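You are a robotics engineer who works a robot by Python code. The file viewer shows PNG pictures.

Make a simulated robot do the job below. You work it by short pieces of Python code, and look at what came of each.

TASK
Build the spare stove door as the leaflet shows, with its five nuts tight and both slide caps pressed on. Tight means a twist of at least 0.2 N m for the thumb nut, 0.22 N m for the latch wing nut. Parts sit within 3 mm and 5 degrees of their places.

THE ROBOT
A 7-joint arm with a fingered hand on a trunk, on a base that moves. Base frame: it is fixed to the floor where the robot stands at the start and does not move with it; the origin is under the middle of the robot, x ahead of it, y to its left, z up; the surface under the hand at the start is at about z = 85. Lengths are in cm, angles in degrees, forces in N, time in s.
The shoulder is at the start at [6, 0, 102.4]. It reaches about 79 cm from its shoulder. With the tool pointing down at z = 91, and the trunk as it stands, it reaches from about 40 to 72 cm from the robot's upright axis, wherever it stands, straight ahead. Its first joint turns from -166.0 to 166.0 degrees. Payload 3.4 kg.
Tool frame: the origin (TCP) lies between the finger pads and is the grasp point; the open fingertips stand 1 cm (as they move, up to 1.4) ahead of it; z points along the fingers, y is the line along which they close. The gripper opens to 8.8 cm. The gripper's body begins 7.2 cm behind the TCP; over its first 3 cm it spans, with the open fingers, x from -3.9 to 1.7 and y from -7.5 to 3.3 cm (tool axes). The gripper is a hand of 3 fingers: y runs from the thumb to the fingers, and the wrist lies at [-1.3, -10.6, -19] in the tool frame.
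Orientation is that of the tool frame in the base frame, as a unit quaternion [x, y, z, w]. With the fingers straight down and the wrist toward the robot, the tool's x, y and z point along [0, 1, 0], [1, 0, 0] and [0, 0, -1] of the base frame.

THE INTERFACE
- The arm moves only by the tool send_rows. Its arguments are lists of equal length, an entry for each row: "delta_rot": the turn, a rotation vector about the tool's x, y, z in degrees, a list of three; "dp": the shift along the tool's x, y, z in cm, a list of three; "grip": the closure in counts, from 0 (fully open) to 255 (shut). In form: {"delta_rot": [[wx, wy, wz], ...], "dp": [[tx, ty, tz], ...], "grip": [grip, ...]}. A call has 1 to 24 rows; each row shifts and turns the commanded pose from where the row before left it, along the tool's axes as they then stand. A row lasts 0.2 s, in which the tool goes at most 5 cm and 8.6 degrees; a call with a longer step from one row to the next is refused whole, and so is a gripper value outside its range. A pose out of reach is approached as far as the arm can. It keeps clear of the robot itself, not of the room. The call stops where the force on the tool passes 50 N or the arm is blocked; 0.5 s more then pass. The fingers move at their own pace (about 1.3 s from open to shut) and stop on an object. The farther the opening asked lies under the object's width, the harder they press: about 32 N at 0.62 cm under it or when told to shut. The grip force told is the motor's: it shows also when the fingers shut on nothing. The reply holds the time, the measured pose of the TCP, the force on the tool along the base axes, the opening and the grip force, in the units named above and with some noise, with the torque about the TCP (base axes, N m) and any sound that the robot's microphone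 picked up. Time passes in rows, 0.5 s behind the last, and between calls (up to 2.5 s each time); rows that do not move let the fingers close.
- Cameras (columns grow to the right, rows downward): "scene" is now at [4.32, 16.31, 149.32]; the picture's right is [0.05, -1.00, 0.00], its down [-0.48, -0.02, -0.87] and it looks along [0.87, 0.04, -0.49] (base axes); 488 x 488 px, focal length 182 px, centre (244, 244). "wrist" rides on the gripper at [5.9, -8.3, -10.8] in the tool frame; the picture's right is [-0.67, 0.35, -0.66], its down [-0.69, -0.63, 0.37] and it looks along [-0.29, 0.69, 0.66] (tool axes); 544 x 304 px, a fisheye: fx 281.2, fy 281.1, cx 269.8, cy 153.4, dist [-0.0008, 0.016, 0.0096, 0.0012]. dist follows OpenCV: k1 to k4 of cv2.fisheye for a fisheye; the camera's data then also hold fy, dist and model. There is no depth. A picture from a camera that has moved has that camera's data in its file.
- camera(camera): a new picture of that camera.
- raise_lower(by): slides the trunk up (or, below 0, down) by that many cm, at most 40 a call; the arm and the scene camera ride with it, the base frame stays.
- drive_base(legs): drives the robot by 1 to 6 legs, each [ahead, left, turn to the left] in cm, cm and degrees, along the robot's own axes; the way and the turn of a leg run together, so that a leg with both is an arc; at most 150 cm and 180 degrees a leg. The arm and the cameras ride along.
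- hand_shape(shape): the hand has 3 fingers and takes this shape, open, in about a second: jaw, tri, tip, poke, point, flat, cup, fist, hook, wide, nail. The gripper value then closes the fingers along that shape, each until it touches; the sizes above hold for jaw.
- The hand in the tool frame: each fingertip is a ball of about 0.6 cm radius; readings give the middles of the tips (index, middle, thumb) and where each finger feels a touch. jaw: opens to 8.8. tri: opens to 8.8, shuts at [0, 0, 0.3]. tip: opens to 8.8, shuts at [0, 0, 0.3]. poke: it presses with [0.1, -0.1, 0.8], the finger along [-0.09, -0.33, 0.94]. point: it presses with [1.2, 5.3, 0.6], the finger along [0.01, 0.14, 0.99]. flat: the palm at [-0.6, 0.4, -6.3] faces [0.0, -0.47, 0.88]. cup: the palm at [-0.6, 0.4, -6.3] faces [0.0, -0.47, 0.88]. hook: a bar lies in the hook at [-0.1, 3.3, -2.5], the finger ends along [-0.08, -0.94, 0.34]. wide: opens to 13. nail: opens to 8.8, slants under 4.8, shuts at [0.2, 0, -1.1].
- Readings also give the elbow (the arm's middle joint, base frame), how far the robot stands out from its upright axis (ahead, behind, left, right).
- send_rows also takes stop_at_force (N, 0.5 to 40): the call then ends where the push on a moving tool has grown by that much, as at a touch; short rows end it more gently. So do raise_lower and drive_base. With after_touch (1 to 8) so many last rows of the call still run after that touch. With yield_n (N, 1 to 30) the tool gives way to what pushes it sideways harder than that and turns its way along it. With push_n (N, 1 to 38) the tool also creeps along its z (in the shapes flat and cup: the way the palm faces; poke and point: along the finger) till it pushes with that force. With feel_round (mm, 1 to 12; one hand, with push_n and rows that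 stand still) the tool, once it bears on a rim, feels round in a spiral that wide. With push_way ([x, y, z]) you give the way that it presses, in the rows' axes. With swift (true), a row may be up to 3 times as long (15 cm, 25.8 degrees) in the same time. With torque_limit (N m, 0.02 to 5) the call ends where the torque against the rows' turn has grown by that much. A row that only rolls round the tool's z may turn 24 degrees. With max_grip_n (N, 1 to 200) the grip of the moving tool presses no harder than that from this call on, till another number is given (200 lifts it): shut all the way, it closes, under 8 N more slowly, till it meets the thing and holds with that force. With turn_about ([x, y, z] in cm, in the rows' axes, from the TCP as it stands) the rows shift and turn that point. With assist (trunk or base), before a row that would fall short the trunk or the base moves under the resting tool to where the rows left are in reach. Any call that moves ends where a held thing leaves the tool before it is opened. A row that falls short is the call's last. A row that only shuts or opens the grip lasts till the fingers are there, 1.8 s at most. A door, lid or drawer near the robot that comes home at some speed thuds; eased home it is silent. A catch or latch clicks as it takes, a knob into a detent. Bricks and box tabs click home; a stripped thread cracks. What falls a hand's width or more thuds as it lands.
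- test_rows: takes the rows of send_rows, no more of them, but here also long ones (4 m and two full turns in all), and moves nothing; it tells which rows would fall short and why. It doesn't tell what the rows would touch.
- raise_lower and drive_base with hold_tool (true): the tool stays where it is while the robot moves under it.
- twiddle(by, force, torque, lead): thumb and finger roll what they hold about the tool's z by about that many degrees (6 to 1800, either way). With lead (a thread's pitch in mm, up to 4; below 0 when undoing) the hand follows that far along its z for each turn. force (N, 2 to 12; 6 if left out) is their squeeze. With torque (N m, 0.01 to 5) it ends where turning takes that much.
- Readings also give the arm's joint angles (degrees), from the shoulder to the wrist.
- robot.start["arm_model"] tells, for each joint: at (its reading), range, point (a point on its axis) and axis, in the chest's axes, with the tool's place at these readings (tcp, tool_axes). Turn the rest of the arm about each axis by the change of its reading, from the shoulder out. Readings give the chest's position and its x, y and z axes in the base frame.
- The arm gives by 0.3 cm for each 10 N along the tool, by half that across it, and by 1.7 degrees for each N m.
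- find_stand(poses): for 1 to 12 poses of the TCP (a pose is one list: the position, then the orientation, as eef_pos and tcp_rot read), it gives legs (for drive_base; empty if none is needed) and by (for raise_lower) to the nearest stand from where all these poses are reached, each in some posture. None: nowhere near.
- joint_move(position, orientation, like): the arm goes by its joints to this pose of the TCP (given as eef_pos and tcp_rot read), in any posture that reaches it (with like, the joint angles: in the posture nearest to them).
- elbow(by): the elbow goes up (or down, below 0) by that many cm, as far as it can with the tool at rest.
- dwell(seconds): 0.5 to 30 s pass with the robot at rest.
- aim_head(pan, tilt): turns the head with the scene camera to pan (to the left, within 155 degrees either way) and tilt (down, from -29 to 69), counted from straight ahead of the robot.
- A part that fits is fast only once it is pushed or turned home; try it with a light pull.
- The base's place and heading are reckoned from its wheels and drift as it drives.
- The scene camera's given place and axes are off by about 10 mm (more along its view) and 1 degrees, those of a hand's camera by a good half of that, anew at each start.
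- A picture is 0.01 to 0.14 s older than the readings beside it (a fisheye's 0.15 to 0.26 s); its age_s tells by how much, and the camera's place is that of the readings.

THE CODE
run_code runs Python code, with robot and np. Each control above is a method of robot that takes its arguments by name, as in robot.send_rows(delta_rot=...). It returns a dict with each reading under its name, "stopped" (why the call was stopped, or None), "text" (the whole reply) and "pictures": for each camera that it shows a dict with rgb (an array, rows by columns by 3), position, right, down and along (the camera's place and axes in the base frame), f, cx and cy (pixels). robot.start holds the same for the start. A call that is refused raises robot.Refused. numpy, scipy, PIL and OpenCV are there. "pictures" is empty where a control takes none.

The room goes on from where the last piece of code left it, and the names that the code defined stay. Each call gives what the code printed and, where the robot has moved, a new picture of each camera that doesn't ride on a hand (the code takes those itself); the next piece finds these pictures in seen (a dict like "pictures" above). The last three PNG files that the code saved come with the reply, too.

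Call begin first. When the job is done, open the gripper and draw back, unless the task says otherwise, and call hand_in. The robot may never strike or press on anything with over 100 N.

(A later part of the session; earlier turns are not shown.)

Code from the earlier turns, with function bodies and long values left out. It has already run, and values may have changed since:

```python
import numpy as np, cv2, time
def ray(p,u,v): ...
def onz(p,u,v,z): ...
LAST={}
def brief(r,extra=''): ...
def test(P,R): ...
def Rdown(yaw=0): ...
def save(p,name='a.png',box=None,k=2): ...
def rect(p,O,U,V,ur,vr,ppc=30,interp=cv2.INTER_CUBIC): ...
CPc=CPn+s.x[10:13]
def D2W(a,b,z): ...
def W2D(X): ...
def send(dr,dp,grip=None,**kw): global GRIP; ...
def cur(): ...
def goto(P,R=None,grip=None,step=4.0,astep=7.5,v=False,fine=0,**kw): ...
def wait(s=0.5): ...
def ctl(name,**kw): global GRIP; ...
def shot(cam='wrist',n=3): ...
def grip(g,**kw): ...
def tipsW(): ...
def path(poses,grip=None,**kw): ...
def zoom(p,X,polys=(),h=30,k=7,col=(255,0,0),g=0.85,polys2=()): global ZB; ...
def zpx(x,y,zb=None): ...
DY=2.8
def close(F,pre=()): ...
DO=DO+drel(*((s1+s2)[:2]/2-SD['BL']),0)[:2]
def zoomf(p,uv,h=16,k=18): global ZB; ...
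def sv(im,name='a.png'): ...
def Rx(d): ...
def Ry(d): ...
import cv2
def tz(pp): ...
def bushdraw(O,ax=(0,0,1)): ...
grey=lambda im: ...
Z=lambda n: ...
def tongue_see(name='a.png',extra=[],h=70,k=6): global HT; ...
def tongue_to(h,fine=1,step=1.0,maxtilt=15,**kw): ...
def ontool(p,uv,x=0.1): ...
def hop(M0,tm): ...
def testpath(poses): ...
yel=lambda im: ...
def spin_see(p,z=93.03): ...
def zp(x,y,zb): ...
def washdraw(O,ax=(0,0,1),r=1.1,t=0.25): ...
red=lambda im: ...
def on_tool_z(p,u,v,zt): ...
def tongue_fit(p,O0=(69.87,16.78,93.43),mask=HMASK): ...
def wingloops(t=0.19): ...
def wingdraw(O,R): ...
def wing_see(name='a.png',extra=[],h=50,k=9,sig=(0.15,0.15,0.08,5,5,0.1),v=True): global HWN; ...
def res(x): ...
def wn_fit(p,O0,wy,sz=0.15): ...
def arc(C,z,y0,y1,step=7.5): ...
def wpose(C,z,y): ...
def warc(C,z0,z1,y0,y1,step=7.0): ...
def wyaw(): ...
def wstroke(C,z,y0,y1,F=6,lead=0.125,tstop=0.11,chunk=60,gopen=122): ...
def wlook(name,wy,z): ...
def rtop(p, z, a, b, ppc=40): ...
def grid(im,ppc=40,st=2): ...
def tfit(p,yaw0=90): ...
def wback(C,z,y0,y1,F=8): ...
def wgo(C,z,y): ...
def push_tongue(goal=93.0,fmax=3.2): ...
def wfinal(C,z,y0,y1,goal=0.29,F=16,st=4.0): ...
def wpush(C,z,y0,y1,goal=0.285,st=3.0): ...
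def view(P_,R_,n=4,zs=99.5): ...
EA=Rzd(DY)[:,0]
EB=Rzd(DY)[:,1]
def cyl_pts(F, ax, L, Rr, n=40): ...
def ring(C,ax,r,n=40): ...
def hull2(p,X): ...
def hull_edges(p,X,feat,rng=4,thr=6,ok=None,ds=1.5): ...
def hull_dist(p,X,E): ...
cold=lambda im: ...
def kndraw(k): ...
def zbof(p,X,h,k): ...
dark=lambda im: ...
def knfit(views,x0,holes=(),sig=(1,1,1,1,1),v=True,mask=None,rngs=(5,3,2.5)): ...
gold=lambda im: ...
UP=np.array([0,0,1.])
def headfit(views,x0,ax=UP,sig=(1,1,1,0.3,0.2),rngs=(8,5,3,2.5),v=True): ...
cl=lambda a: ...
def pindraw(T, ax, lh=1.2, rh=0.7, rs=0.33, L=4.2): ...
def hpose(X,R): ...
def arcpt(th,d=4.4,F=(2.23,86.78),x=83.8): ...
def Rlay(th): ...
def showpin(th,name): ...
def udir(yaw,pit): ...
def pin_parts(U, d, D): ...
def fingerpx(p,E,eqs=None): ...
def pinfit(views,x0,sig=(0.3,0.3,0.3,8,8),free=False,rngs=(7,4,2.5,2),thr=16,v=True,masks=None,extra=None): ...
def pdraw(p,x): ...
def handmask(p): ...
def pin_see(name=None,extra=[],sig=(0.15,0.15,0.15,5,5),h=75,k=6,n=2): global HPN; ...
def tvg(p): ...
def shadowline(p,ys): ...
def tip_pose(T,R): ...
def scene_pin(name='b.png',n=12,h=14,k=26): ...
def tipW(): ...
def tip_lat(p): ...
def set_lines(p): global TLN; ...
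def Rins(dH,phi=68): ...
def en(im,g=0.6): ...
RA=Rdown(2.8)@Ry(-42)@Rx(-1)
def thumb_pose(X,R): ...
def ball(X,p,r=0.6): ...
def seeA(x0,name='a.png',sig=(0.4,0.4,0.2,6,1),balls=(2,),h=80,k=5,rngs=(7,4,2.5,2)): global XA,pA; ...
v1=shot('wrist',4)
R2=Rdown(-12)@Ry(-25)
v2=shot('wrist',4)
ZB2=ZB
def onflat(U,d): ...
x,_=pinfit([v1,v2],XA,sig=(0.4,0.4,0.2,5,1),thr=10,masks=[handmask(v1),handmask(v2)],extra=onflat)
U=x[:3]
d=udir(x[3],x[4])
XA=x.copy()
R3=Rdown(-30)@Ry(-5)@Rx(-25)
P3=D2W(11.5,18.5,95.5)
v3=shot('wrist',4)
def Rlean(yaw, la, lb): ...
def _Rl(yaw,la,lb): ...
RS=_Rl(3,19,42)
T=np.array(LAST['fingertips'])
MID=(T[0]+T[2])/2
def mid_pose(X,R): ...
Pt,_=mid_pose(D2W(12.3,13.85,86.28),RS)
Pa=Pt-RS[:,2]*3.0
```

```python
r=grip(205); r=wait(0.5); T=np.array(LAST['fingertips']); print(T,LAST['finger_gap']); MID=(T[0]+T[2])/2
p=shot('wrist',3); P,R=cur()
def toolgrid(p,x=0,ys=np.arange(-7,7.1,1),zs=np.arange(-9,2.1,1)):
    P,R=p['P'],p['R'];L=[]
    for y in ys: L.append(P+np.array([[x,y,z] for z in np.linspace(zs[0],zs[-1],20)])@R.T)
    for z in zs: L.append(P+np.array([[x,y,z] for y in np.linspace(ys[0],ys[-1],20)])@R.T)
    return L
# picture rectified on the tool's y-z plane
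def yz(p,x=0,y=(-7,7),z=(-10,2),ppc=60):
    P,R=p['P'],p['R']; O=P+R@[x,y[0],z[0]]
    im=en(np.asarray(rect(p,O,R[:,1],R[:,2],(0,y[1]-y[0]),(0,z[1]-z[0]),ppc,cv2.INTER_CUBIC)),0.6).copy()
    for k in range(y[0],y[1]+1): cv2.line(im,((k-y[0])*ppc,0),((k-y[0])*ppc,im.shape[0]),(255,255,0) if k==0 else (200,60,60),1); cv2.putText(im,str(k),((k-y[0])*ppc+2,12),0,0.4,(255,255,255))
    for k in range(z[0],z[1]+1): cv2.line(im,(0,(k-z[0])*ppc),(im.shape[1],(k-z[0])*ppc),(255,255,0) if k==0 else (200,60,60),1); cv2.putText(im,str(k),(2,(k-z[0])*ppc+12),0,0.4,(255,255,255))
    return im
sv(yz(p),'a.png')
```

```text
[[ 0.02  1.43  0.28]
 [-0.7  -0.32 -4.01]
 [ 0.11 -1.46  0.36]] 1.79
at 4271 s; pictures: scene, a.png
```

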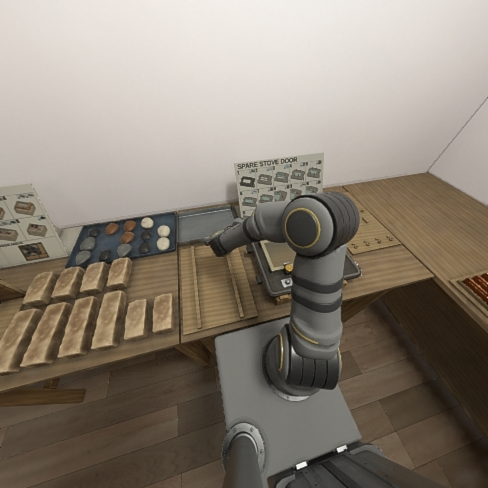

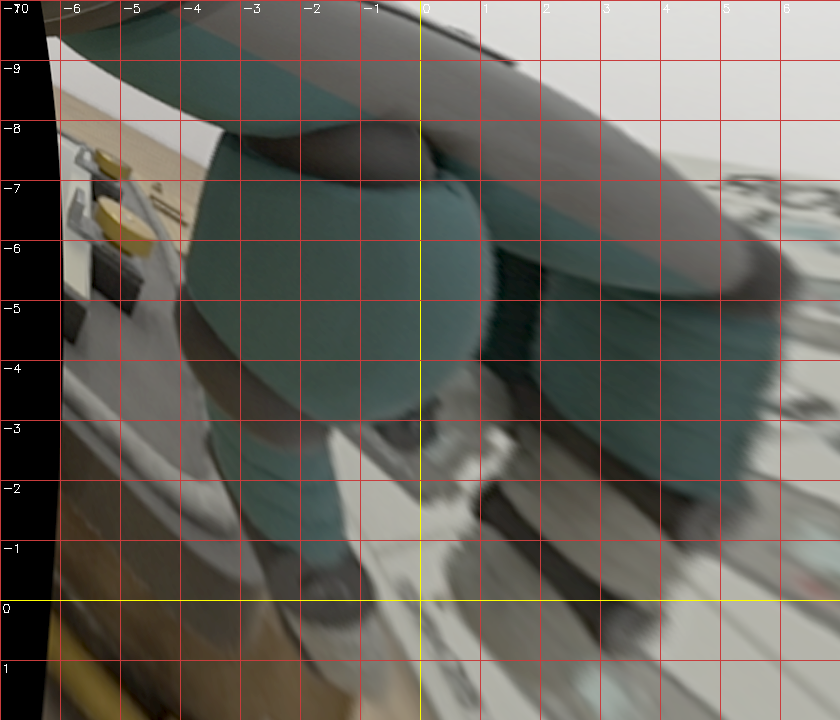

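```python
def sdbox(X,lo,hi,r=0):
    lo=np.array(lo,float);hi=np.array(hi,float);c=(lo+hi)/2;h=(hi-lo)/2
    q=np.abs(X-c)-h; q2=q[...,:2]+r; d2=np.linalg.norm(np.maximum(q2,0),axis=-1)+np.minimum(q2.max(-1),0)-r
    w=np.stack([d2,q[...,2]],-1); return np.linalg.norm(np.maximum(w,0),axis=-1)+np.minimum(w.max(-1),0)
def sdcyl(X,a0,a1,b,z,r):
    w=np.stack([np.hypot(X[...,1]-b,X[...,2]-z)-r,np.abs(X[...,0]-(a0+a1)/2)-(a1-a0)/2],-1); return np.linalg.norm(np.maximum(w,0),axis=-1)+np.minimum(w.max(-1),0)
OBS=dict(door=lambda X:sdbox(X,(-12,-15.3,89),(11.9,15.3,91.5),3),kn2=lambda X:sdcyl(X,4.1,6.9,16.8,90.55,0.87),kn1=lambda X:sdcyl(X,-9.9,-7.1,16.8,90.55,0.87),
 block=lambda X:sdbox(X,(13.2,10.2,88),(14.6,12.7,91)),wall=lambda X:sdbox(X,(-13,10.2,85),(13.3,12.7,89)),tray=lambda X:sdbox(X,(19.3,17.4,85),(35,40,87.5)),
 rail=lambda X:sdbox(X,(-20,24.6,85),(16.8,26.1,87.7)),board=lambda X:sdbox(X,(-20,19.9,84),(16.8,45,85.5)),leaf=lambda X:sdbox(X,(23,-25,85),(30,16.8,110)))
def caps(pts,n=8):
    pts=np.array(pts,float); return np.concatenate([np.linspace(a,b,n) for a,b in zip(pts[:-1],pts[1:])])
def hand_tip(T):
    dy=T[2][1]+1.46; di=T[0][1]-1.43
    return dict(th=caps([[*T[2],0.6],[0,-2.6+0.6*dy,-3,0.75],[0,-2.5+0.4*dy,-4.5,1.2],[-0.3,-2,-7,1.4]]),ix=caps([[*T[0],0.6],[0,2.8+0.8*di,-1.8,0.75],[0,3.9+0.5*di,-4.8,0.9],[0,1.5,-8,1.1]]),
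        mid=caps([[*T[1],0.6],[-1.4,2,-3,0.8],[-1.4,3,-5.5,1.0]]),cam=np.array([[*CPc,2.2]]),body=caps([[-1.1,-4.7,-9.5,2.8],[-1.1,0.5,-9.5,2.8]]))
def W2Dn(X): X=np.asarray(X); d=X-np.array([DO[0],DO[1],0]); return np.stack([d@EA,d@EB,X[...,2]],-1)
def clear(P,R,H,lim=1.0):
    out={}
    for k,c in H.items():
        X=W2Dn(P+c[:,:3]@R.T)
        for o,f in OBS.items():
            m=(f(X)-c[:,3]).min()
            if m<lim: out[k+'-'+o]=round(float(m),2)
    return out
H=hand_tip(T)
for yaw,la,lb in [(3,14,42),(3,19,42),(3,19,48),(3,19,54),(-10,19,48),(-20,19,45),(-20,19,52)]:
    R=_Rl(yaw,la,lb); P,_=mid_pose(D2W(12.3,13.85,86.33),R); print(yaw,la,lb,clear(P,R,H))
R=RA; T55=np.array([[0.03,3.66,0.43],[-0.67,-0.33,-4.04],[0.05,-4.15,0.27]]); print('earlier',clear(thumb_pose(D2W(9.3,14.68,86.42),RA)[0],RA,hand_tip(T55)))
```

```text
3 14 42 {'th-door': -0.15, 'th-wall': 0.48, 'ix-wall': 0.69}
3 19 42 {'th-door': -0.15, 'th-wall': 0.48, 'ix-wall': 0.68}
3 19 48 {'th-door': 0.04, 'th-wall': 0.48, 'ix-wall': 0.68}
3 19 54 {'th-door': 0.23, 'th-wall': 0.47, 'ix-wall': 0.69}
-10 19 48 {'th-door': 0.45, 'th-wall': 0.79, 'ix-wall': 0.38}
-20 19 45 {'th-door': 0.62, 'ix-wall': 0.14, 'mid-block': 0.87}
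-20 19 52 {'th-door': 0.82, 'ix-wall': 0.14, 'ix-tray': 0.95}
earlier {'th-door': 0.53}
at 4271 s; pictures: none, as the robot has not moved
```

```python
RS=_Rl(-12,15,48)
Pt,_=mid_pose(D2W(12.28,13.87,86.33),RS); print(clear(Pt,RS,H),[W2D(Pt+RS@t) for t in T],W2D(Pt+RS@CPc))
Pa=Pt-RS[:,2]*2.0+UP*0.3
P1=D2W(13.8,18.0,93)
for P_ in np.linspace(P1,Pa,5): print(clear(P_,RS,H))
print(testpath([(P1,RS),(Pa,RS),(Pt,RS)]))
r=goto(P1,RS,step=1.5,astep=5); r=goto(Pa,RS,step=0.8,stop_at_force=2.5); brief(r); r=wait(0.5)
p=seeA(XA,balls=(0,2),sig=(0.3,0.3,0.1,3,1))
```

```text
{'th-door': 0.55, 'th-wall': 0.86, 'ix-wall': 0.35} [array([13.66, 13.58, 86.01]), array([13.43, 16.39, 89.76]), array([10.9 , 14.16, 86.65])] [ 7.48 27.74 91.81]
{}
{}
{}
{}
{'th-door': 0.81}
every row is in reach
fingertips at the last pose, as now bent (base frame): [[82.4, 49.0, 86.1], [82.1, 51.8, 89.8], [79.7, 49.4, 86.8]]
 eef_pos=[81.94, 50.89, 88.07] tcp_rot=[0.655, 0.627, -0.385, 0.17] ft_force=[-0.4, 0.1, -0.6] torque=[0.07, 0.01, 0.01] finger_gap=1.79 finger_force=0.1   joints allow a turn about the tool's z of: [80.0, -90.0] | stops so far: 1
pin [ 80.47  49.2   85.83 179.96  -4.2 ]   [(63, 107)]
U [11.63 13.88 85.83] head [12.19 13.85 85.87] tip [ 7.1 14.1 85.5]
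at 4278 s; pictures: scene, a.png
```

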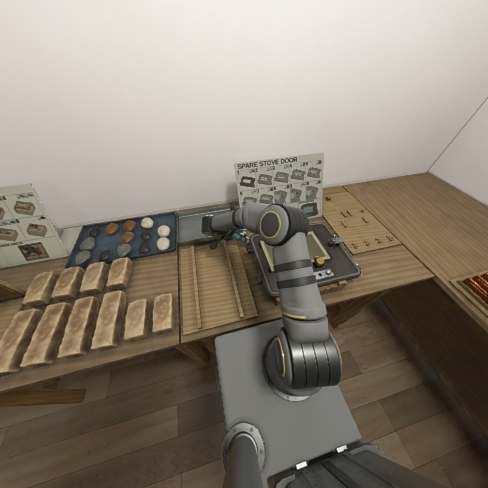

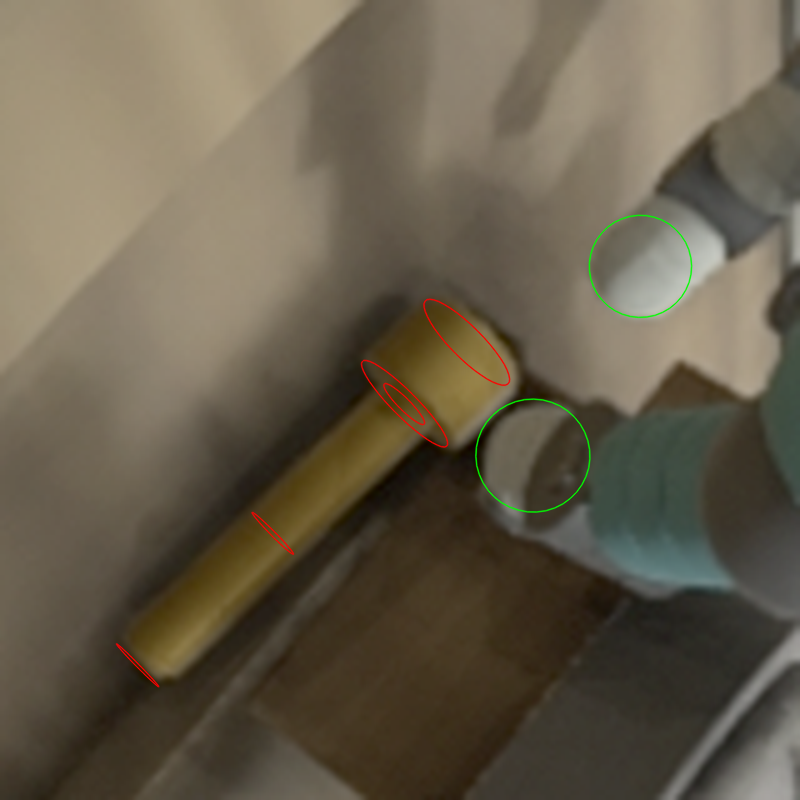

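```python
r=wait(0.6); F0=np.array(LAST['mean force'])
Pt,_=mid_pose(D2W(12.24,13.9,86.36),RS)
r=goto(Pt,RS,step=0.15,stop_at_force=1.2); brief(r); r=wait(0.6); print(np.array(LAST['mean force'])-F0,LAST.get('touch'))
print([W2D(t) for t in tipsW()])
p=shot('wrist',3); Tw=tipsW()
sv(zoom(p,XA[:3],pdraw(p,XA),h=70,k=6,g=0.6,polys2=[ball(Tw[i],p) for i in (0,2)]),'a.png')
```

```text
eef_pos=[81.23, 49.47, 86.7] tcp_rot=[0.655, 0.627, -0.385, 0.17] ft_force=[0.1, 0.0, 0.3] torque=[0.03, 0.01, 0.05] finger_gap=1.79 finger_force=0.0   joints allow a turn about the tool's z of: [90.0, -100.0] | stops so far: 1
[ 0.35 -0.02  0.31] None
[array([13.64, 13.61, 86.09]), array([13.42, 16.42, 89.83]), array([10.89, 14.19, 86.72])]
at 4282 s; pictures: scene, a.png
```

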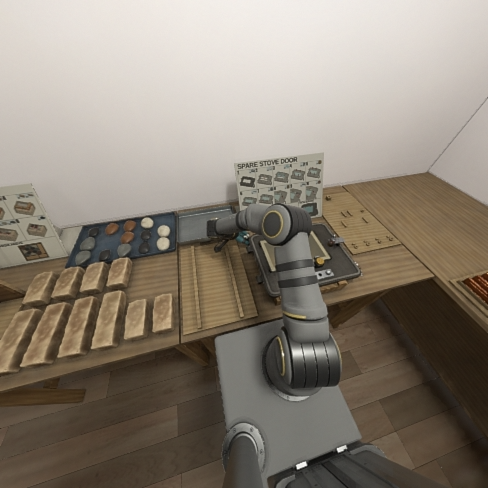

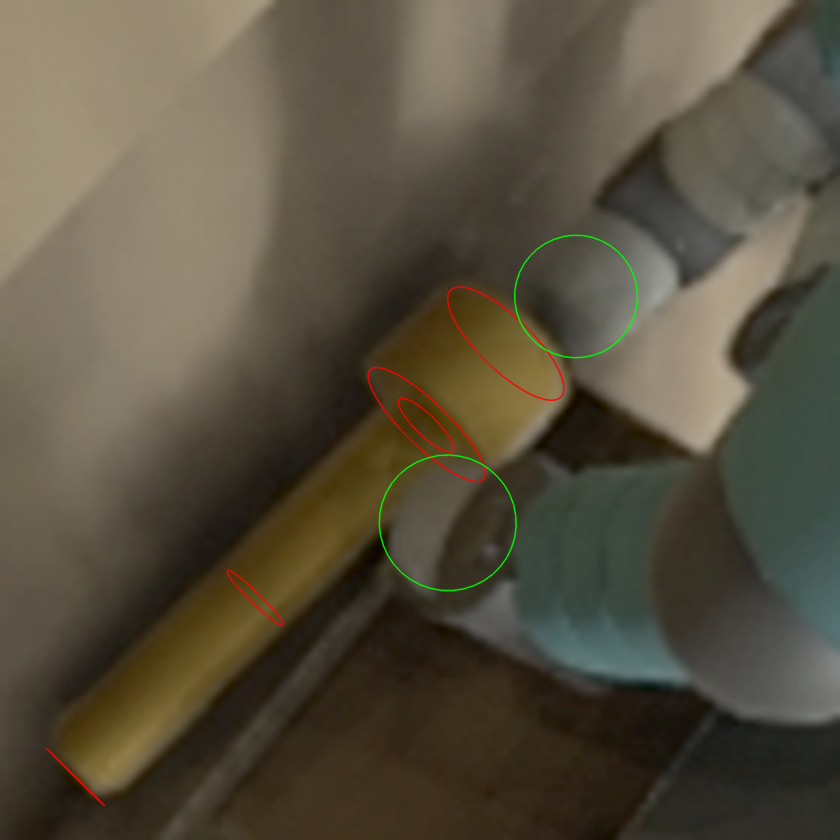

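```python
r=goto(cur()[0]-UP*0.13-EB*0.05,RS,step=0.05,stop_at_force=1.2); brief(r)
r=close(2); print(LAST.get('touch'),LAST['fingertips'],np.array(LAST['mean force'])-F0)
p=shot('wrist',2); Tw=tipsW()
sv(zoom(p,XA[:3],pdraw(p,XA),h=70,k=6,g=0.6,polys2=[ball(Tw[i],p) for i in (0,2)]),'a.png')
if LAST['finger_gap']>0.8:
    r=goto(cur()[0]+EA*0.9+EB*0.7,RS,step=0.25); brief(r); print(LAST.get('touch'))
    x0=XA.copy();x0[:3]+=EA*0.9+EB*0.7
    p=shot('wrist',2); Tw=tipsW()
    sv(zoom(p,x0[:3],pdraw(p,x0),h=70,k=6,g=0.6,polys2=[ball(Tw[i],p) for i in (0,2)]),'b.png')
```

```text
eef_pos=[81.27, 49.43, 86.61] tcp_rot=[0.655, 0.627, -0.385, 0.17] ft_force=[-0.2, 0.6, 0.1] torque=[-0.01, 0.0, 0.0] finger_gap=1.78 finger_force=0.1   joints allow a turn about the tool's z of: [90.0, -100.0] | stops so far: 1
 eef_pos=[81.3, 49.46, 86.61] tcp_rot=[0.655, 0.627, -0.385, 0.17] ft_force=[1.8, -0.2, 0.1] torque=[-0.03, 0.04, 0.05] finger_gap=1.2 finger_force=2.2   mean force: [1.57, 0.65, 0.23] | touch: [[-0.22, 1.31, 0.65], -, [0.09, -0.72, 0.45]] | stops so far: 1
[[-0.22, 1.31, 0.65], None, [0.09, -0.72, 0.45]] [[-0.07, 1.47, 0.3], [-0.65, -0.28, -4.24], [0.01, -1.02, 0.23]] [1.52 0.78 0.48]
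 eef_pos=[81.99, 50.25, 86.49] tcp_rot=[0.654, 0.63, -0.382, 0.17] ft_force=[-0.4, -0.3, 0.2] torque=[0.0, 0.01, -0.01] finger_gap=1.32 finger_force=2.3   touch: [[0.11, 0.84, 0.62], -, [-0.04, -0.56, 0.26]] | joints allow a turn about the tool's z of: [80.0, -90.0] | stops so far: 1
[[0.11, 0.84, 0.62], None, [-0.04, -0.56, 0.26]]
at 4287 s; pictures: scene, a.png, b.png
```

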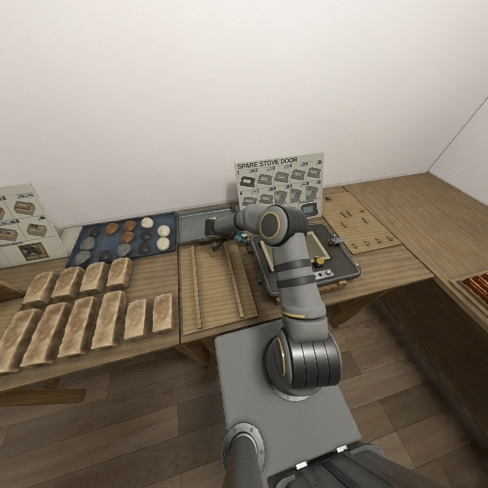

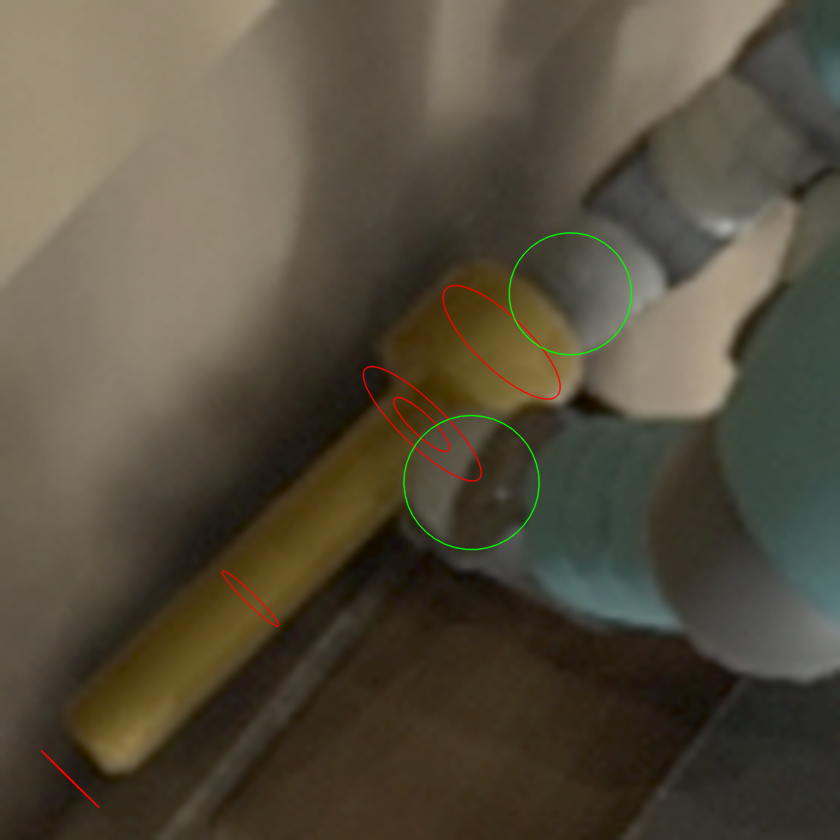

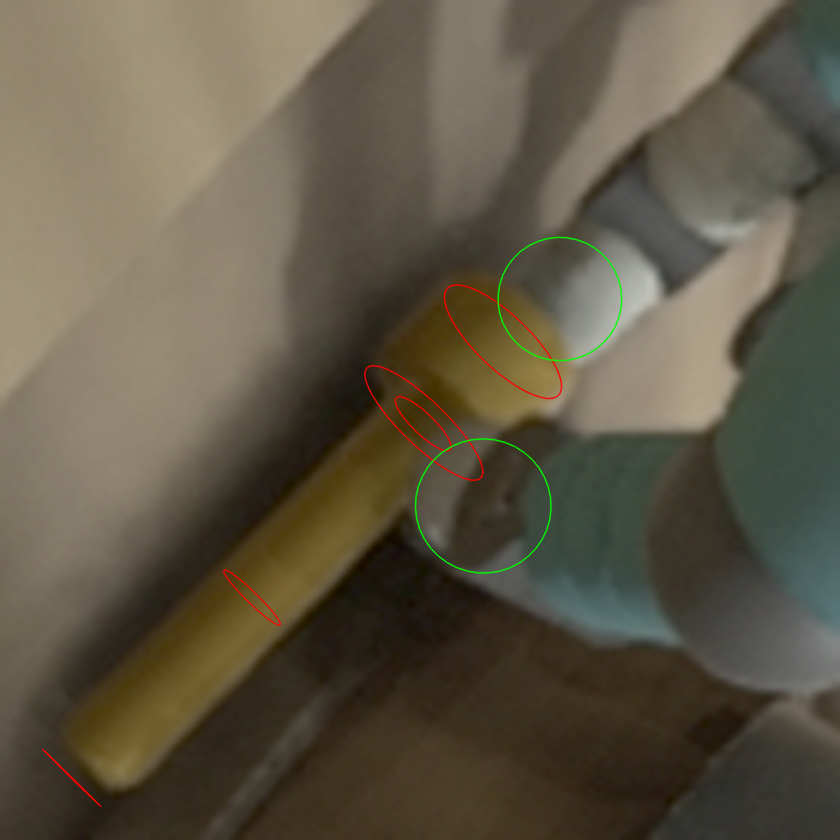

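```python
T=np.array(LAST['fingertips']); MID=(T[0]+T[2])/2; H=hand_tip(T); P,R=cur(); M0=W2D(P+R@MID); print(M0,T)
ps=[]
for s in np.linspace(0,1,13)[1:]:
    X=M0+s*np.array([2.3,2.6,0]); Rr=_Rl(-12+s*26,15,48-30*min(1,s*1.25)); ps.append(mid_pose(D2W(*X),Rr))
    if round(s*12)%2==0: print(X.round(2),clear(*ps[-1],H))
print(testpath(ps))
```

```text
[13.28 14.52 86.43] [[ 0.03  1.29  0.26]
 [-0.65 -0.28 -4.24]
 [-0.18 -1.15  0.2 ]]
[13.66 14.95 86.43] {'ix-tray': 0.68}
[14.05 15.39 86.43] {'ix-tray': 0.71}
[14.43 15.82 86.43] {'ix-tray': 0.64}
[14.81 16.25 86.43] {'ix-tray': 0.51}
[15.2  16.69 86.43] {'ix-tray': 0.31}
[15.58 17.12 86.43] {'ix-tray': 0.09}
every row is in reach
fingertips at the last pose, as now bent (base frame): [[85.3, 53.0, 86.1], [84.7, 53.7, 90.9], [83.1, 52.3, 86.8]]
at 4287 s; pictures: scene
```

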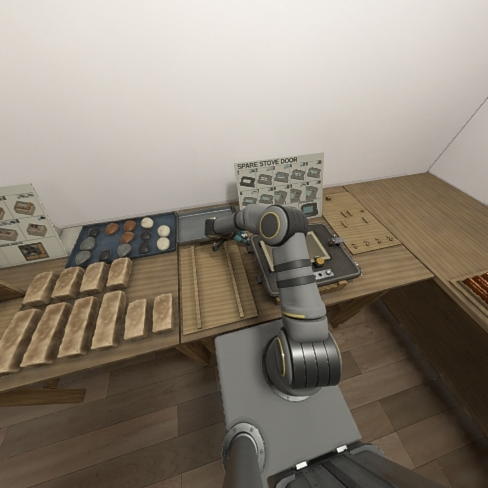

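```python
ps=[]
for s in np.linspace(0,1,15)[1:]:
    X=M0+s*np.array([1.9,2.4,-0.1]); Rr=_Rl(-12+s*22,15-2*s,48-33*min(1,s*1.2)); ps.append(mid_pose(D2W(*X),Rr))
print(clear(*ps[-1],H),clear(*ps[-4],H))
r=path(ps[:7],stop_at_force=3); brief(r); print(LAST['finger_gap'])
p=shot('wrist',2); Tw=tipsW(); sv(zoom(p,(Tw[0]+Tw[2])/2,h=70,k=6,g=0.6,polys2=[ball(Tw[i],p) for i in (0,2)]),'a.png')
if LAST['finger_gap']>0.8 and not r.get('stopped'):
    r=path(ps[7:],stop_at_force=3); brief(r)
    p=shot('wrist',2); Tw=tipsW(); sv(zoom(p,(Tw[0]+Tw[2])/2,h=70,k=6,g=0.6,polys2=[ball(Tw[i],p) for i in (0,2)]),'b.png')
```

```text
{'ix-tray': 0.39} {'ix-tray': 0.61}
 eef_pos=[82.9, 51.22, 86.64] tcp_rot=[0.647, 0.713, -0.253, 0.093] ft_force=[-0.1, 0.1, 1.9] torque=[-0.03, 0.0, 0.01] finger_gap=1.29 finger_force=1.5   touch: [[0.07, 0.79, 0.54], -, [-0.05, -1.07, 0.64]] | joints allow a turn about the tool's z of: [100.0, -100.0] | stops so far: 1
1.29
path eef_pos=[83.37, 52.01, 86.7] tcp_rot=[0.64, 0.737, -0.211, 0.054] ft_force=[-0.4, 0.3, 2.0] torque=[-0.01, 0.02, 0.02] finger_gap=1.08 finger_force=2.6 STOP: stopped in row 5: the force on the tool changed by as much as was asked; the commanded pose now lies on the row's line, as far along as the tool got touch: [[0.12, 0.75, 0.52], -, [0.08, -0.74, 0.64]] | joints allow a turn about the tool's z of: [110.0, -90.0] | stops so far: 1 | stopped in row 5: the force on the tool changed by as much as was asked; the commanded pose now lies on the row's line, as far along as the tool got
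 eef_pos=[83.37, 52.01, 86.7] tcp_rot=[0.64, 0.737, -0.211, 0.054] ft_force=[-0.4, 0.3, 2.0] torque=[-0.01, 0.02, 0.02] finger_gap=1.08 finger_force=2.6 STOP: stopped in row 5: the force on the tool changed by as much as was asked; the commanded pose now lies on the row's line, as far along as the tool got touch: [[0.12, 0.75, 0.52], -, [0.08, -0.74, 0.64]] | joints allow a turn about the tool's z of: [110.0, -90.0] | stops so far: 1 | stopped in row 5: the force on the tool changed by as much as was asked; the commanded pose now lies on the row's line, as far along as the tool got
at 4290 s; pictures: scene, a.png, b.png
```

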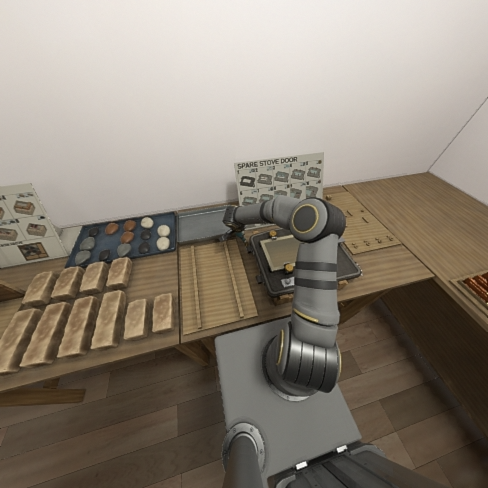

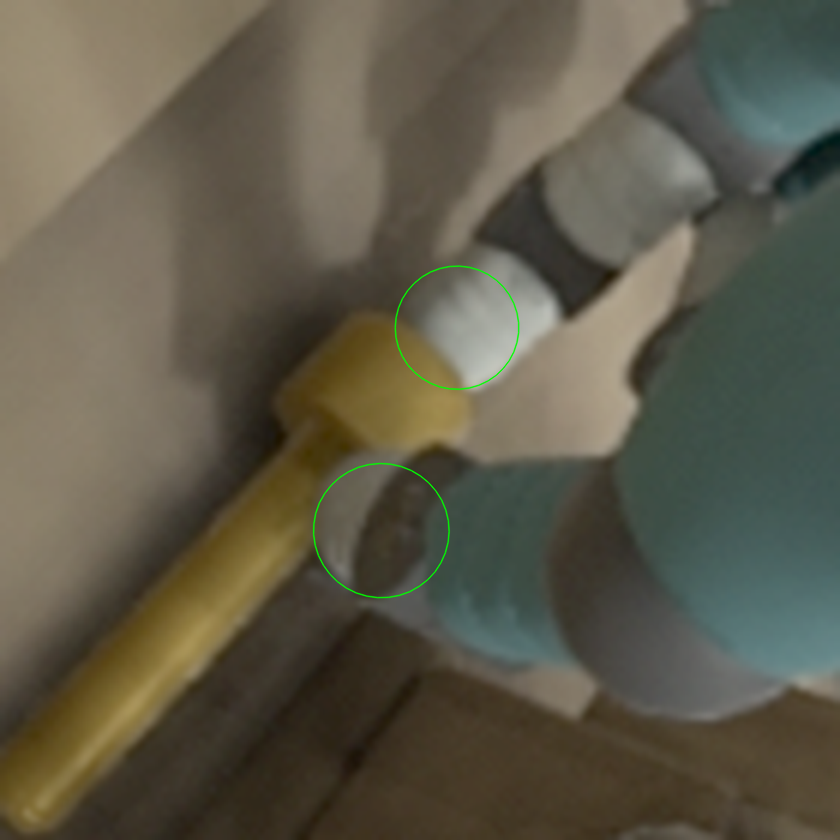

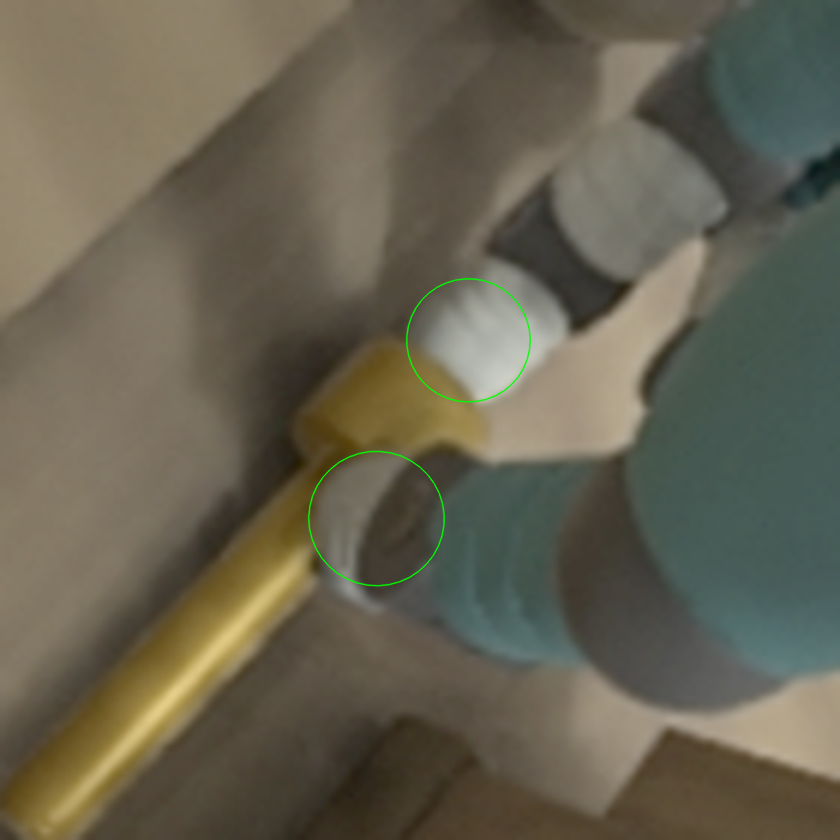

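```python
P,R=cur(); print(W2D(P+R@MID), clear(P+EA*0.2+EB*0.6,R,H))
r=goto(P+UP*0.07+EA*0.2+EB*0.6,R,step=0.15); brief(r)
r=wait(0.6); print(LAST['mean force'])
r=send([[0,0,0]]*2,[[0,0,0]]*2,[215,203]); r=wait(0.5); print(LAST['finger_gap'],LAST.get('touch'))
P,R=cur(); r=goto(P+UP*0.4-EA*0.1,R,step=0.1); r=goto(P+UP*2.0-EA*0.1,R,step=0.5)
x0=np.r_[D2W(14.55,17.05,85.74),196,-4.3]
p=seeA(x0,balls=(0,2),sig=(0.4,0.4,0.1,10,1))
```

```text
[14.64 16.36 86.56] {'ix-tray': 0.58}
 eef_pos=[83.39, 52.41, 86.81] tcp_rot=[0.64, 0.737, -0.211, 0.054] ft_force=[-0.4, -0.7, -0.3] torque=[0.02, 0.03, 0.0] finger_gap=1.07 finger_force=2.0   touch: [[0.06, 0.81, 0.52], -, [0.09, -0.51, 0.44]] | joints allow a turn about the tool's z of: [110.0, -90.0] | stops so far: 1
[0.0, -0.1, 0.04]
1.89 None
pin [ 83.08  51.93  85.85 186.57  -4.24]   [(66, 119)]
U [14.37 16.47 85.85] head [14.93 16.51 85.89] tip [ 9.85 16.17 85.51]
at 4296 s; pictures: scene, a.png
```

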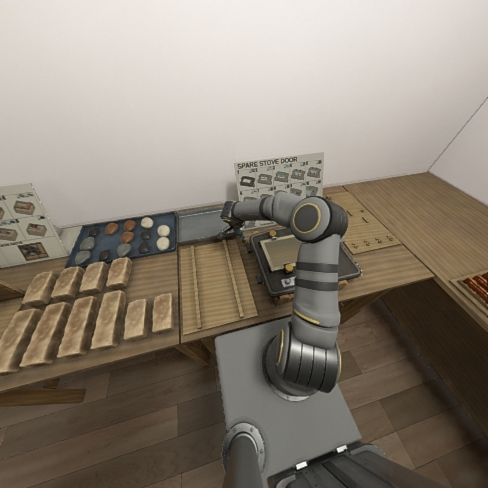

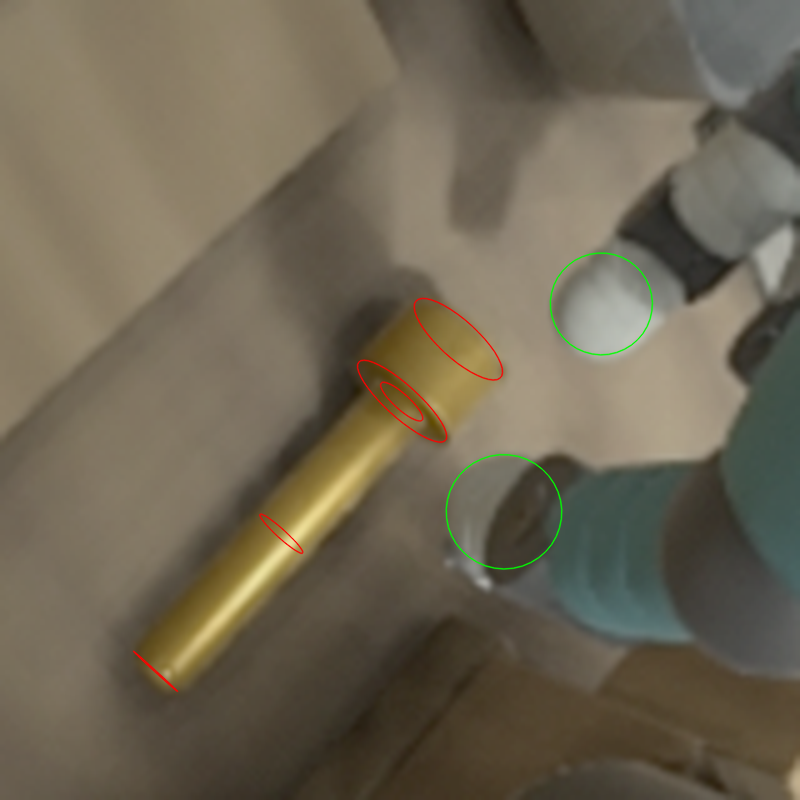

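```python
XA0=XA.copy()
r=goto(cur()[0]+UP*5+EB*1.0-EA*0.5,step=1.5)
RN=Rdown(DY+94)
Pn=D2W(14.0,19.5,97)
print(test(Pn,RN))
r=goto(Pn,Rdown(20),step=2,astep=7); r=goto(Pn,RN,step=2,astep=8); brief(r)
r=ctl('hand_shape',shape='nail'); print(LAST['fingertips'])
for g in (120,150,175,200,225,255):
    r=grip(g,max_grip_n=5); r=wait(0.5); print(g,LAST['fingertips'],LAST['finger_gap'])
    if g==200: pn=shot('wrist',3)
r=grip(190)
sv(yz(pn),'a.png'); save(en(pn['rgb'],0.7),'b.png',k=2)
```

```text
every row is in reach
fingertips at the last pose, as now bent (base frame): [[82.4, 56.5, 96.7], [83.3, 54.8, 101.0], [82.8, 53.4, 96.8]]
 eef_pos=[82.54, 54.94, 96.88] tcp_rot=[-0.06, 0.998, 0.004, -0.002] ft_force=[-0.1, -0.4, -0.8] torque=[-0.02, -0.04, 0.01] finger_gap=1.89 finger_force=0.1   joints allow a turn about the tool's z of: [220.0, -30.0] | stops so far: 1
[[-0.02, 4.9, 0.16], [-0.75, -0.27, -3.97], [0.05, -4.89, 0.12]]
120 [[0.01, 2.9, -1.12], [-0.67, -0.26, -3.98], [-0.03, -2.91, -1.13]] 4.61
150 [[0.05, 2.51, -1.1], [-0.84, -0.26, -3.96], [0.13, -2.54, -1.2]] 3.74
175 [[0.08, 2.02, -1.07], [-0.79, -0.4, -3.87], [0.04, -1.96, -1.19]] 2.8
200 [[0.23, 1.6, -1.11], [-0.73, -0.32, -3.88], [0.2, -1.49, -1.2]] 1.98
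225 [[0.26, 1.17, -1.01], [-0.74, -0.24, -3.87], [0.15, -1.19, -1.26]] 0.98
255 [[0.26, 0.3, -1.11], [-0.77, -0.32, -4.56], [0.17, -0.59, -1.23]] 0.0
at 4315 s; pictures: scene, a.png, b.png
```

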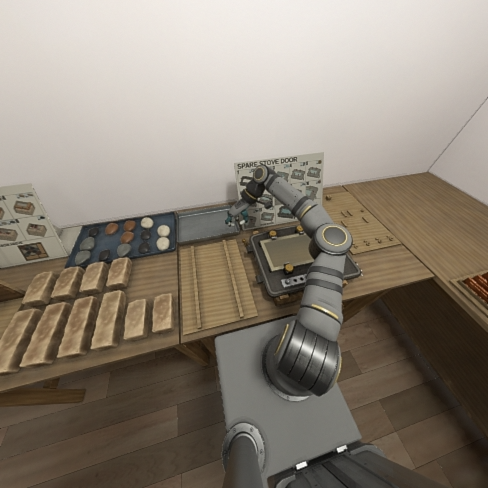

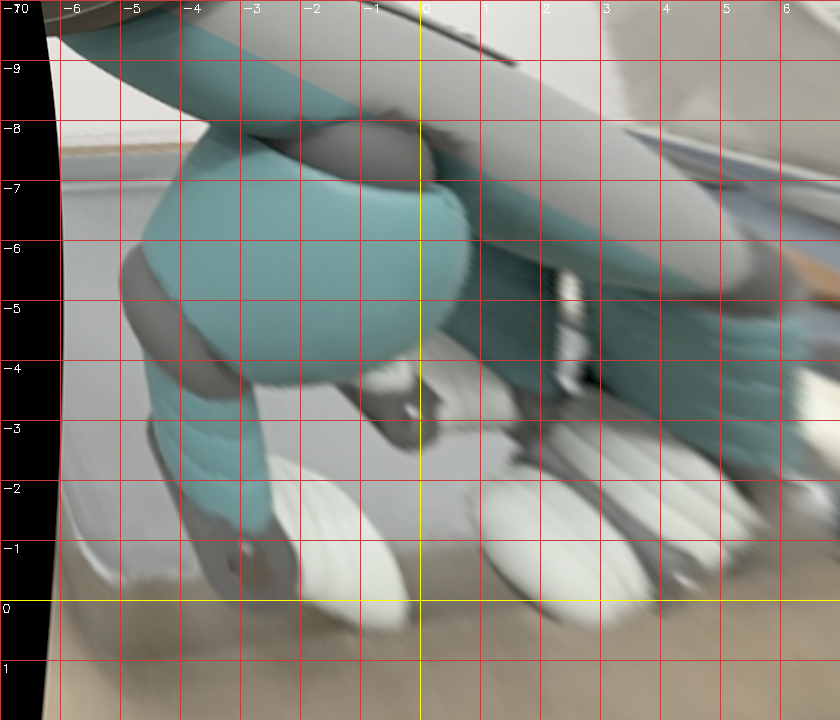

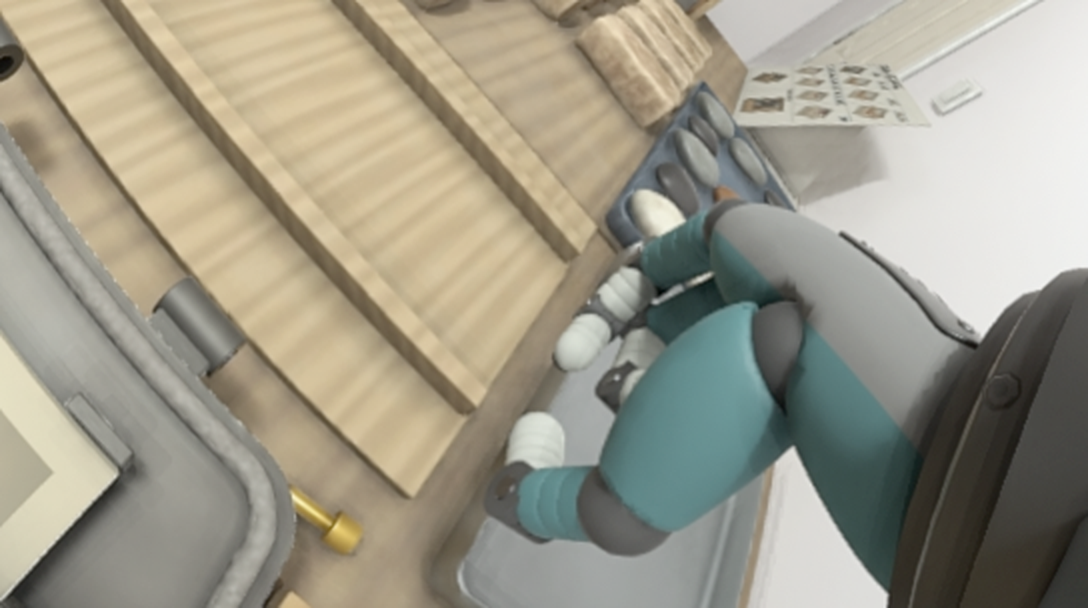

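```python
r=ctl('hand_shape',shape='tip'); r=grip(190,max_grip_n=3); r=wait(0.5); T=np.array(LAST['fingertips']); print(T,LAST['finger_gap']); MID=(T[0]+T[2])/2; H=hand_tip(T)
p=seeA(XA0,balls=(0,2),sig=(0.4,0.4,0.1,5,1),h=50,k=6)
for yaw,ln,ro in [(94,0,0),(94,-15,0),(94,-25,0),(94,-20,3),(100,-20,0)]:
    R=Rdown(DY+yaw)@Ry(-ln)@Rx(ro); P,_=mid_pose(D2W(14.95,16.45,85.85),R); print(yaw,ln,ro,clear(P,R,H),W2D(P+R@CPc),W2D(P+R@[-1.3,-10.6,-19]))
```

```text
[[-0.06  1.72  0.28]
 [-0.78 -0.36 -3.89]
 [ 0.03 -1.81  0.13]] 2.43
pin [ 83.04  51.94  85.74 186.74  -4.28]   [(50, 45)]
U [14.33 16.48 85.74] head [14.89 16.52 85.79] tip [ 9.8  16.17 85.41]
94 0 0 {'th-block': 0.07, 'ix-board': 0.93} [ 9.56  7.34 97.31] [ 16.97   6.01 105.06]
94 -15 0 {'th-block': 0.93, 'ix-board': 0.91} [12.72  7.56 98.48] [ 21.88   6.35 104.07]
94 -25 0 {'ix-board': 0.88, 'body-leaf': -0.15} [14.95  7.72 98.78] [ 24.94   6.57 102.71]
94 -20 3 {'ix-board': 0.8, 'body-leaf': 0.55} [13.94  8.26 99.09] [ 23.55   7.49 103.95]
100 -20 0 {'ix-board': 0.9, 'body-leaf': 0.17} [14.76  7.57 98.68] [ 24.44   7.41 103.46]
at 4318 s; pictures: scene, a.png
```

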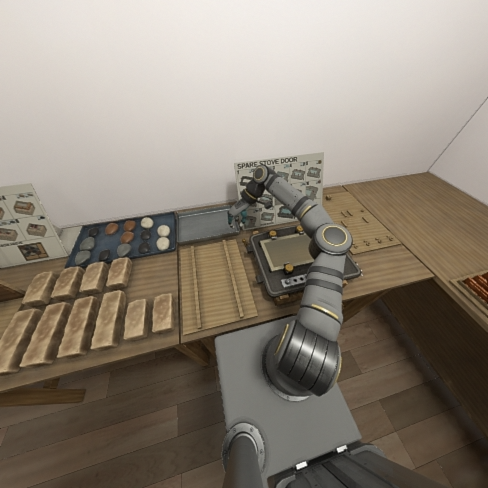

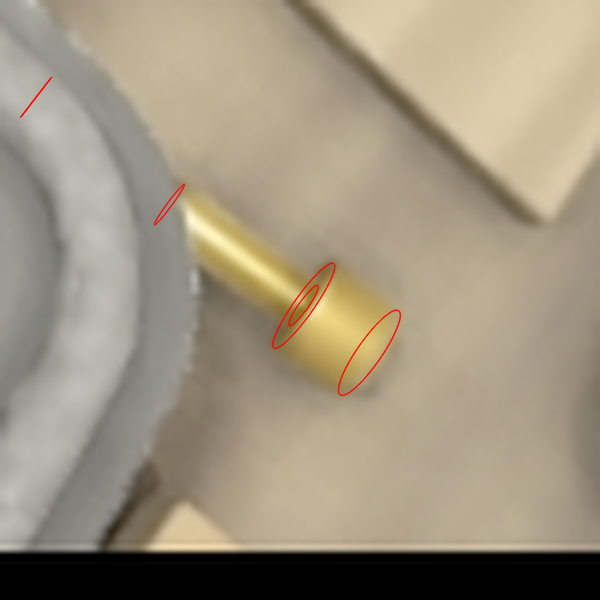

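```python
dd=ray(v2,507.5,15); t=(52.5-v2['position'][1])/dd[1]; print('leaflet top-left',v2['position']+t*dd)
RT=Rdown(DY+94)@Ry(11)
print(RT.round(2))
Hc=D2W(14.89,16.52,85.85); Pt,_=mid_pose(Hc,RT); print(clear(Pt,RT,H),W2D(Pt+RT@[-1.3,-10.6,-19]))
print(testpath([(Pt+UP*7+EB*1+EA*0.5,RT),(Pt+UP*2,RT),(Pt,RT)]))
r=goto(Pt+UP*7.5+EB*1+EA*0.5,RT,step=1.5,astep=4); r=goto(Pt+UP*1.8,RT,step=0.6,stop_at_force=2); brief(r); r=wait(0.5)
p=seeA(XA,balls=(0,2),sig=(0.4,0.4,0.1,5,1),h=60,k=6)
```

```text
leaflet top-left [103.822  52.5   110.866]
[[-0.97 -0.12 -0.19]
 [-0.12  0.99 -0.02]
 [ 0.19  0.   -0.98]]
{'th-block': 0.67, 'ix-board': 0.86} [ 20.54   6.33 104.46]
every row is in reach
fingertips at the last pose, as now bent (base frame): [[83.3, 53.8, 85.8], [85.1, 51.9, 89.8], [83.8, 50.3, 85.9]]
 eef_pos=[83.63, 52.2, 87.85] tcp_rot=[-0.058, 0.993, -0.008, -0.098] ft_force=[-0.2, -1.4, 0.3] torque=[0.01, 0.0, 0.01] finger_gap=2.43 finger_force=0.0   joints allow a turn about the tool's z of: [200.0, 0.0] | stops so far: 1
pin [ 83.09  52.06  85.74 193.78  -4.29]   [(42, 27)]
U [14.39 16.6  85.74] head [14.94 16.71 85.79] tip [ 9.94 15.74 85.4 ]
at 4323 s; pictures: scene, a.png
```

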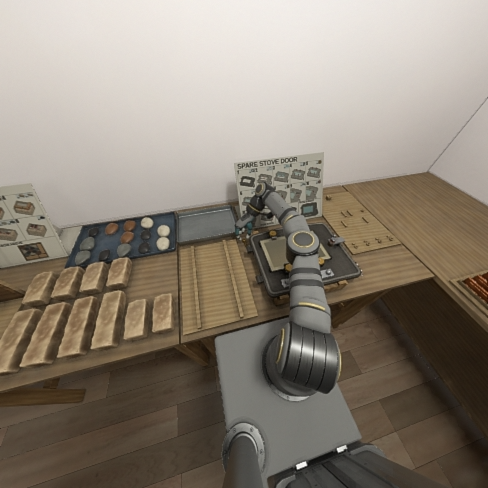

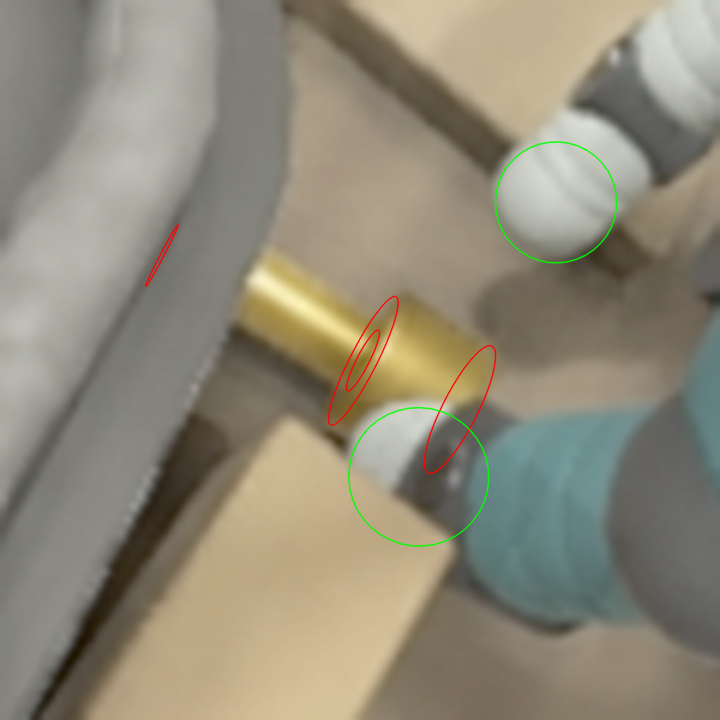

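```python
Hc=D2W(14.92,16.6,85.83); Pt,_=mid_pose(Hc,RT)
r=goto(Pt,RT,step=0.2,stop_at_force=1.5); brief(r); print([W2D(t) for t in tipsW()])
if r.get('stopped'):
    r=goto(cur()[0]+UP*0.08,RT)
r=close(2.5); print(LAST['fingertips'])
p=shot('wrist',2); Tw=tipsW(); sv(zoom(p,(Tw[0]+Tw[2])/2,h=70,k=6,g=0.9,polys2=[ball(Tw[i],p) for i in (0,2)]),'a.png')
T=np.array(LAST['fingertips']); MID=(T[0]+T[2])/2; H=hand_tip(T); P,R=cur(); M0=W2D(P+R@MID); print(M0)
ps=[]
for s in np.linspace(0,1,9)[1:]:
    X=M0+s*np.array([2.6,-0.1,0])+[0,0,0.1*min(1,3*s)]; Rr=Rdown(DY+94+10*s)@Ry(11*(1-s)); ps.append(mid_pose(D2W(*X),Rr))
print([clear(*q,H) for q in ps[1::2]]); print(testpath(ps))
```

```text
eef_pos=[83.61, 52.14, 86.0] tcp_rot=[-0.058, 0.994, -0.004, -0.097] ft_force=[-0.3, 0.4, 1.3] torque=[-0.05, 0.01, 0.04] finger_gap=2.43 finger_force=0.0   touch: [-, -, [-0.57, -1.88, 0.91]] | joints allow a turn about the tool's z of: [200.0, 0.0] | stops so far: 1
[array([14.81, 18.36, 85.73]), array([16.38, 16.47, 89.68]), array([15.  , 14.84, 85.89])]
 eef_pos=[83.62, 52.14, 86.05] tcp_rot=[-0.058, 0.994, -0.004, -0.097] ft_force=[-0.7, -1.4, 1.8] torque=[-0.05, 0.01, 0.0] finger_gap=1.08 finger_force=2.4   mean force: [-0.11, -0.6, 1.65] | touch: [[0.11, 0.78, 0.36], -, [-0.07, -1.15, 0.65]] | stops so far: 1
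[[0.12, 1.16, 0.22], [-0.76, -0.33, -4.48], [-0.02, -1.29, 0.33]]
[14.83 16.58 85.75]
[{}, {}, {'body-leaf': 0.91}, {'body-leaf': 0.53}]
every row is in reach
fingertips at the last pose, as now bent (base frame): [[85.7, 53.3, 85.8], [86.9, 52.1, 90.5], [86.5, 50.9, 85.8]]
at 4327 s; pictures: scene, a.png
```

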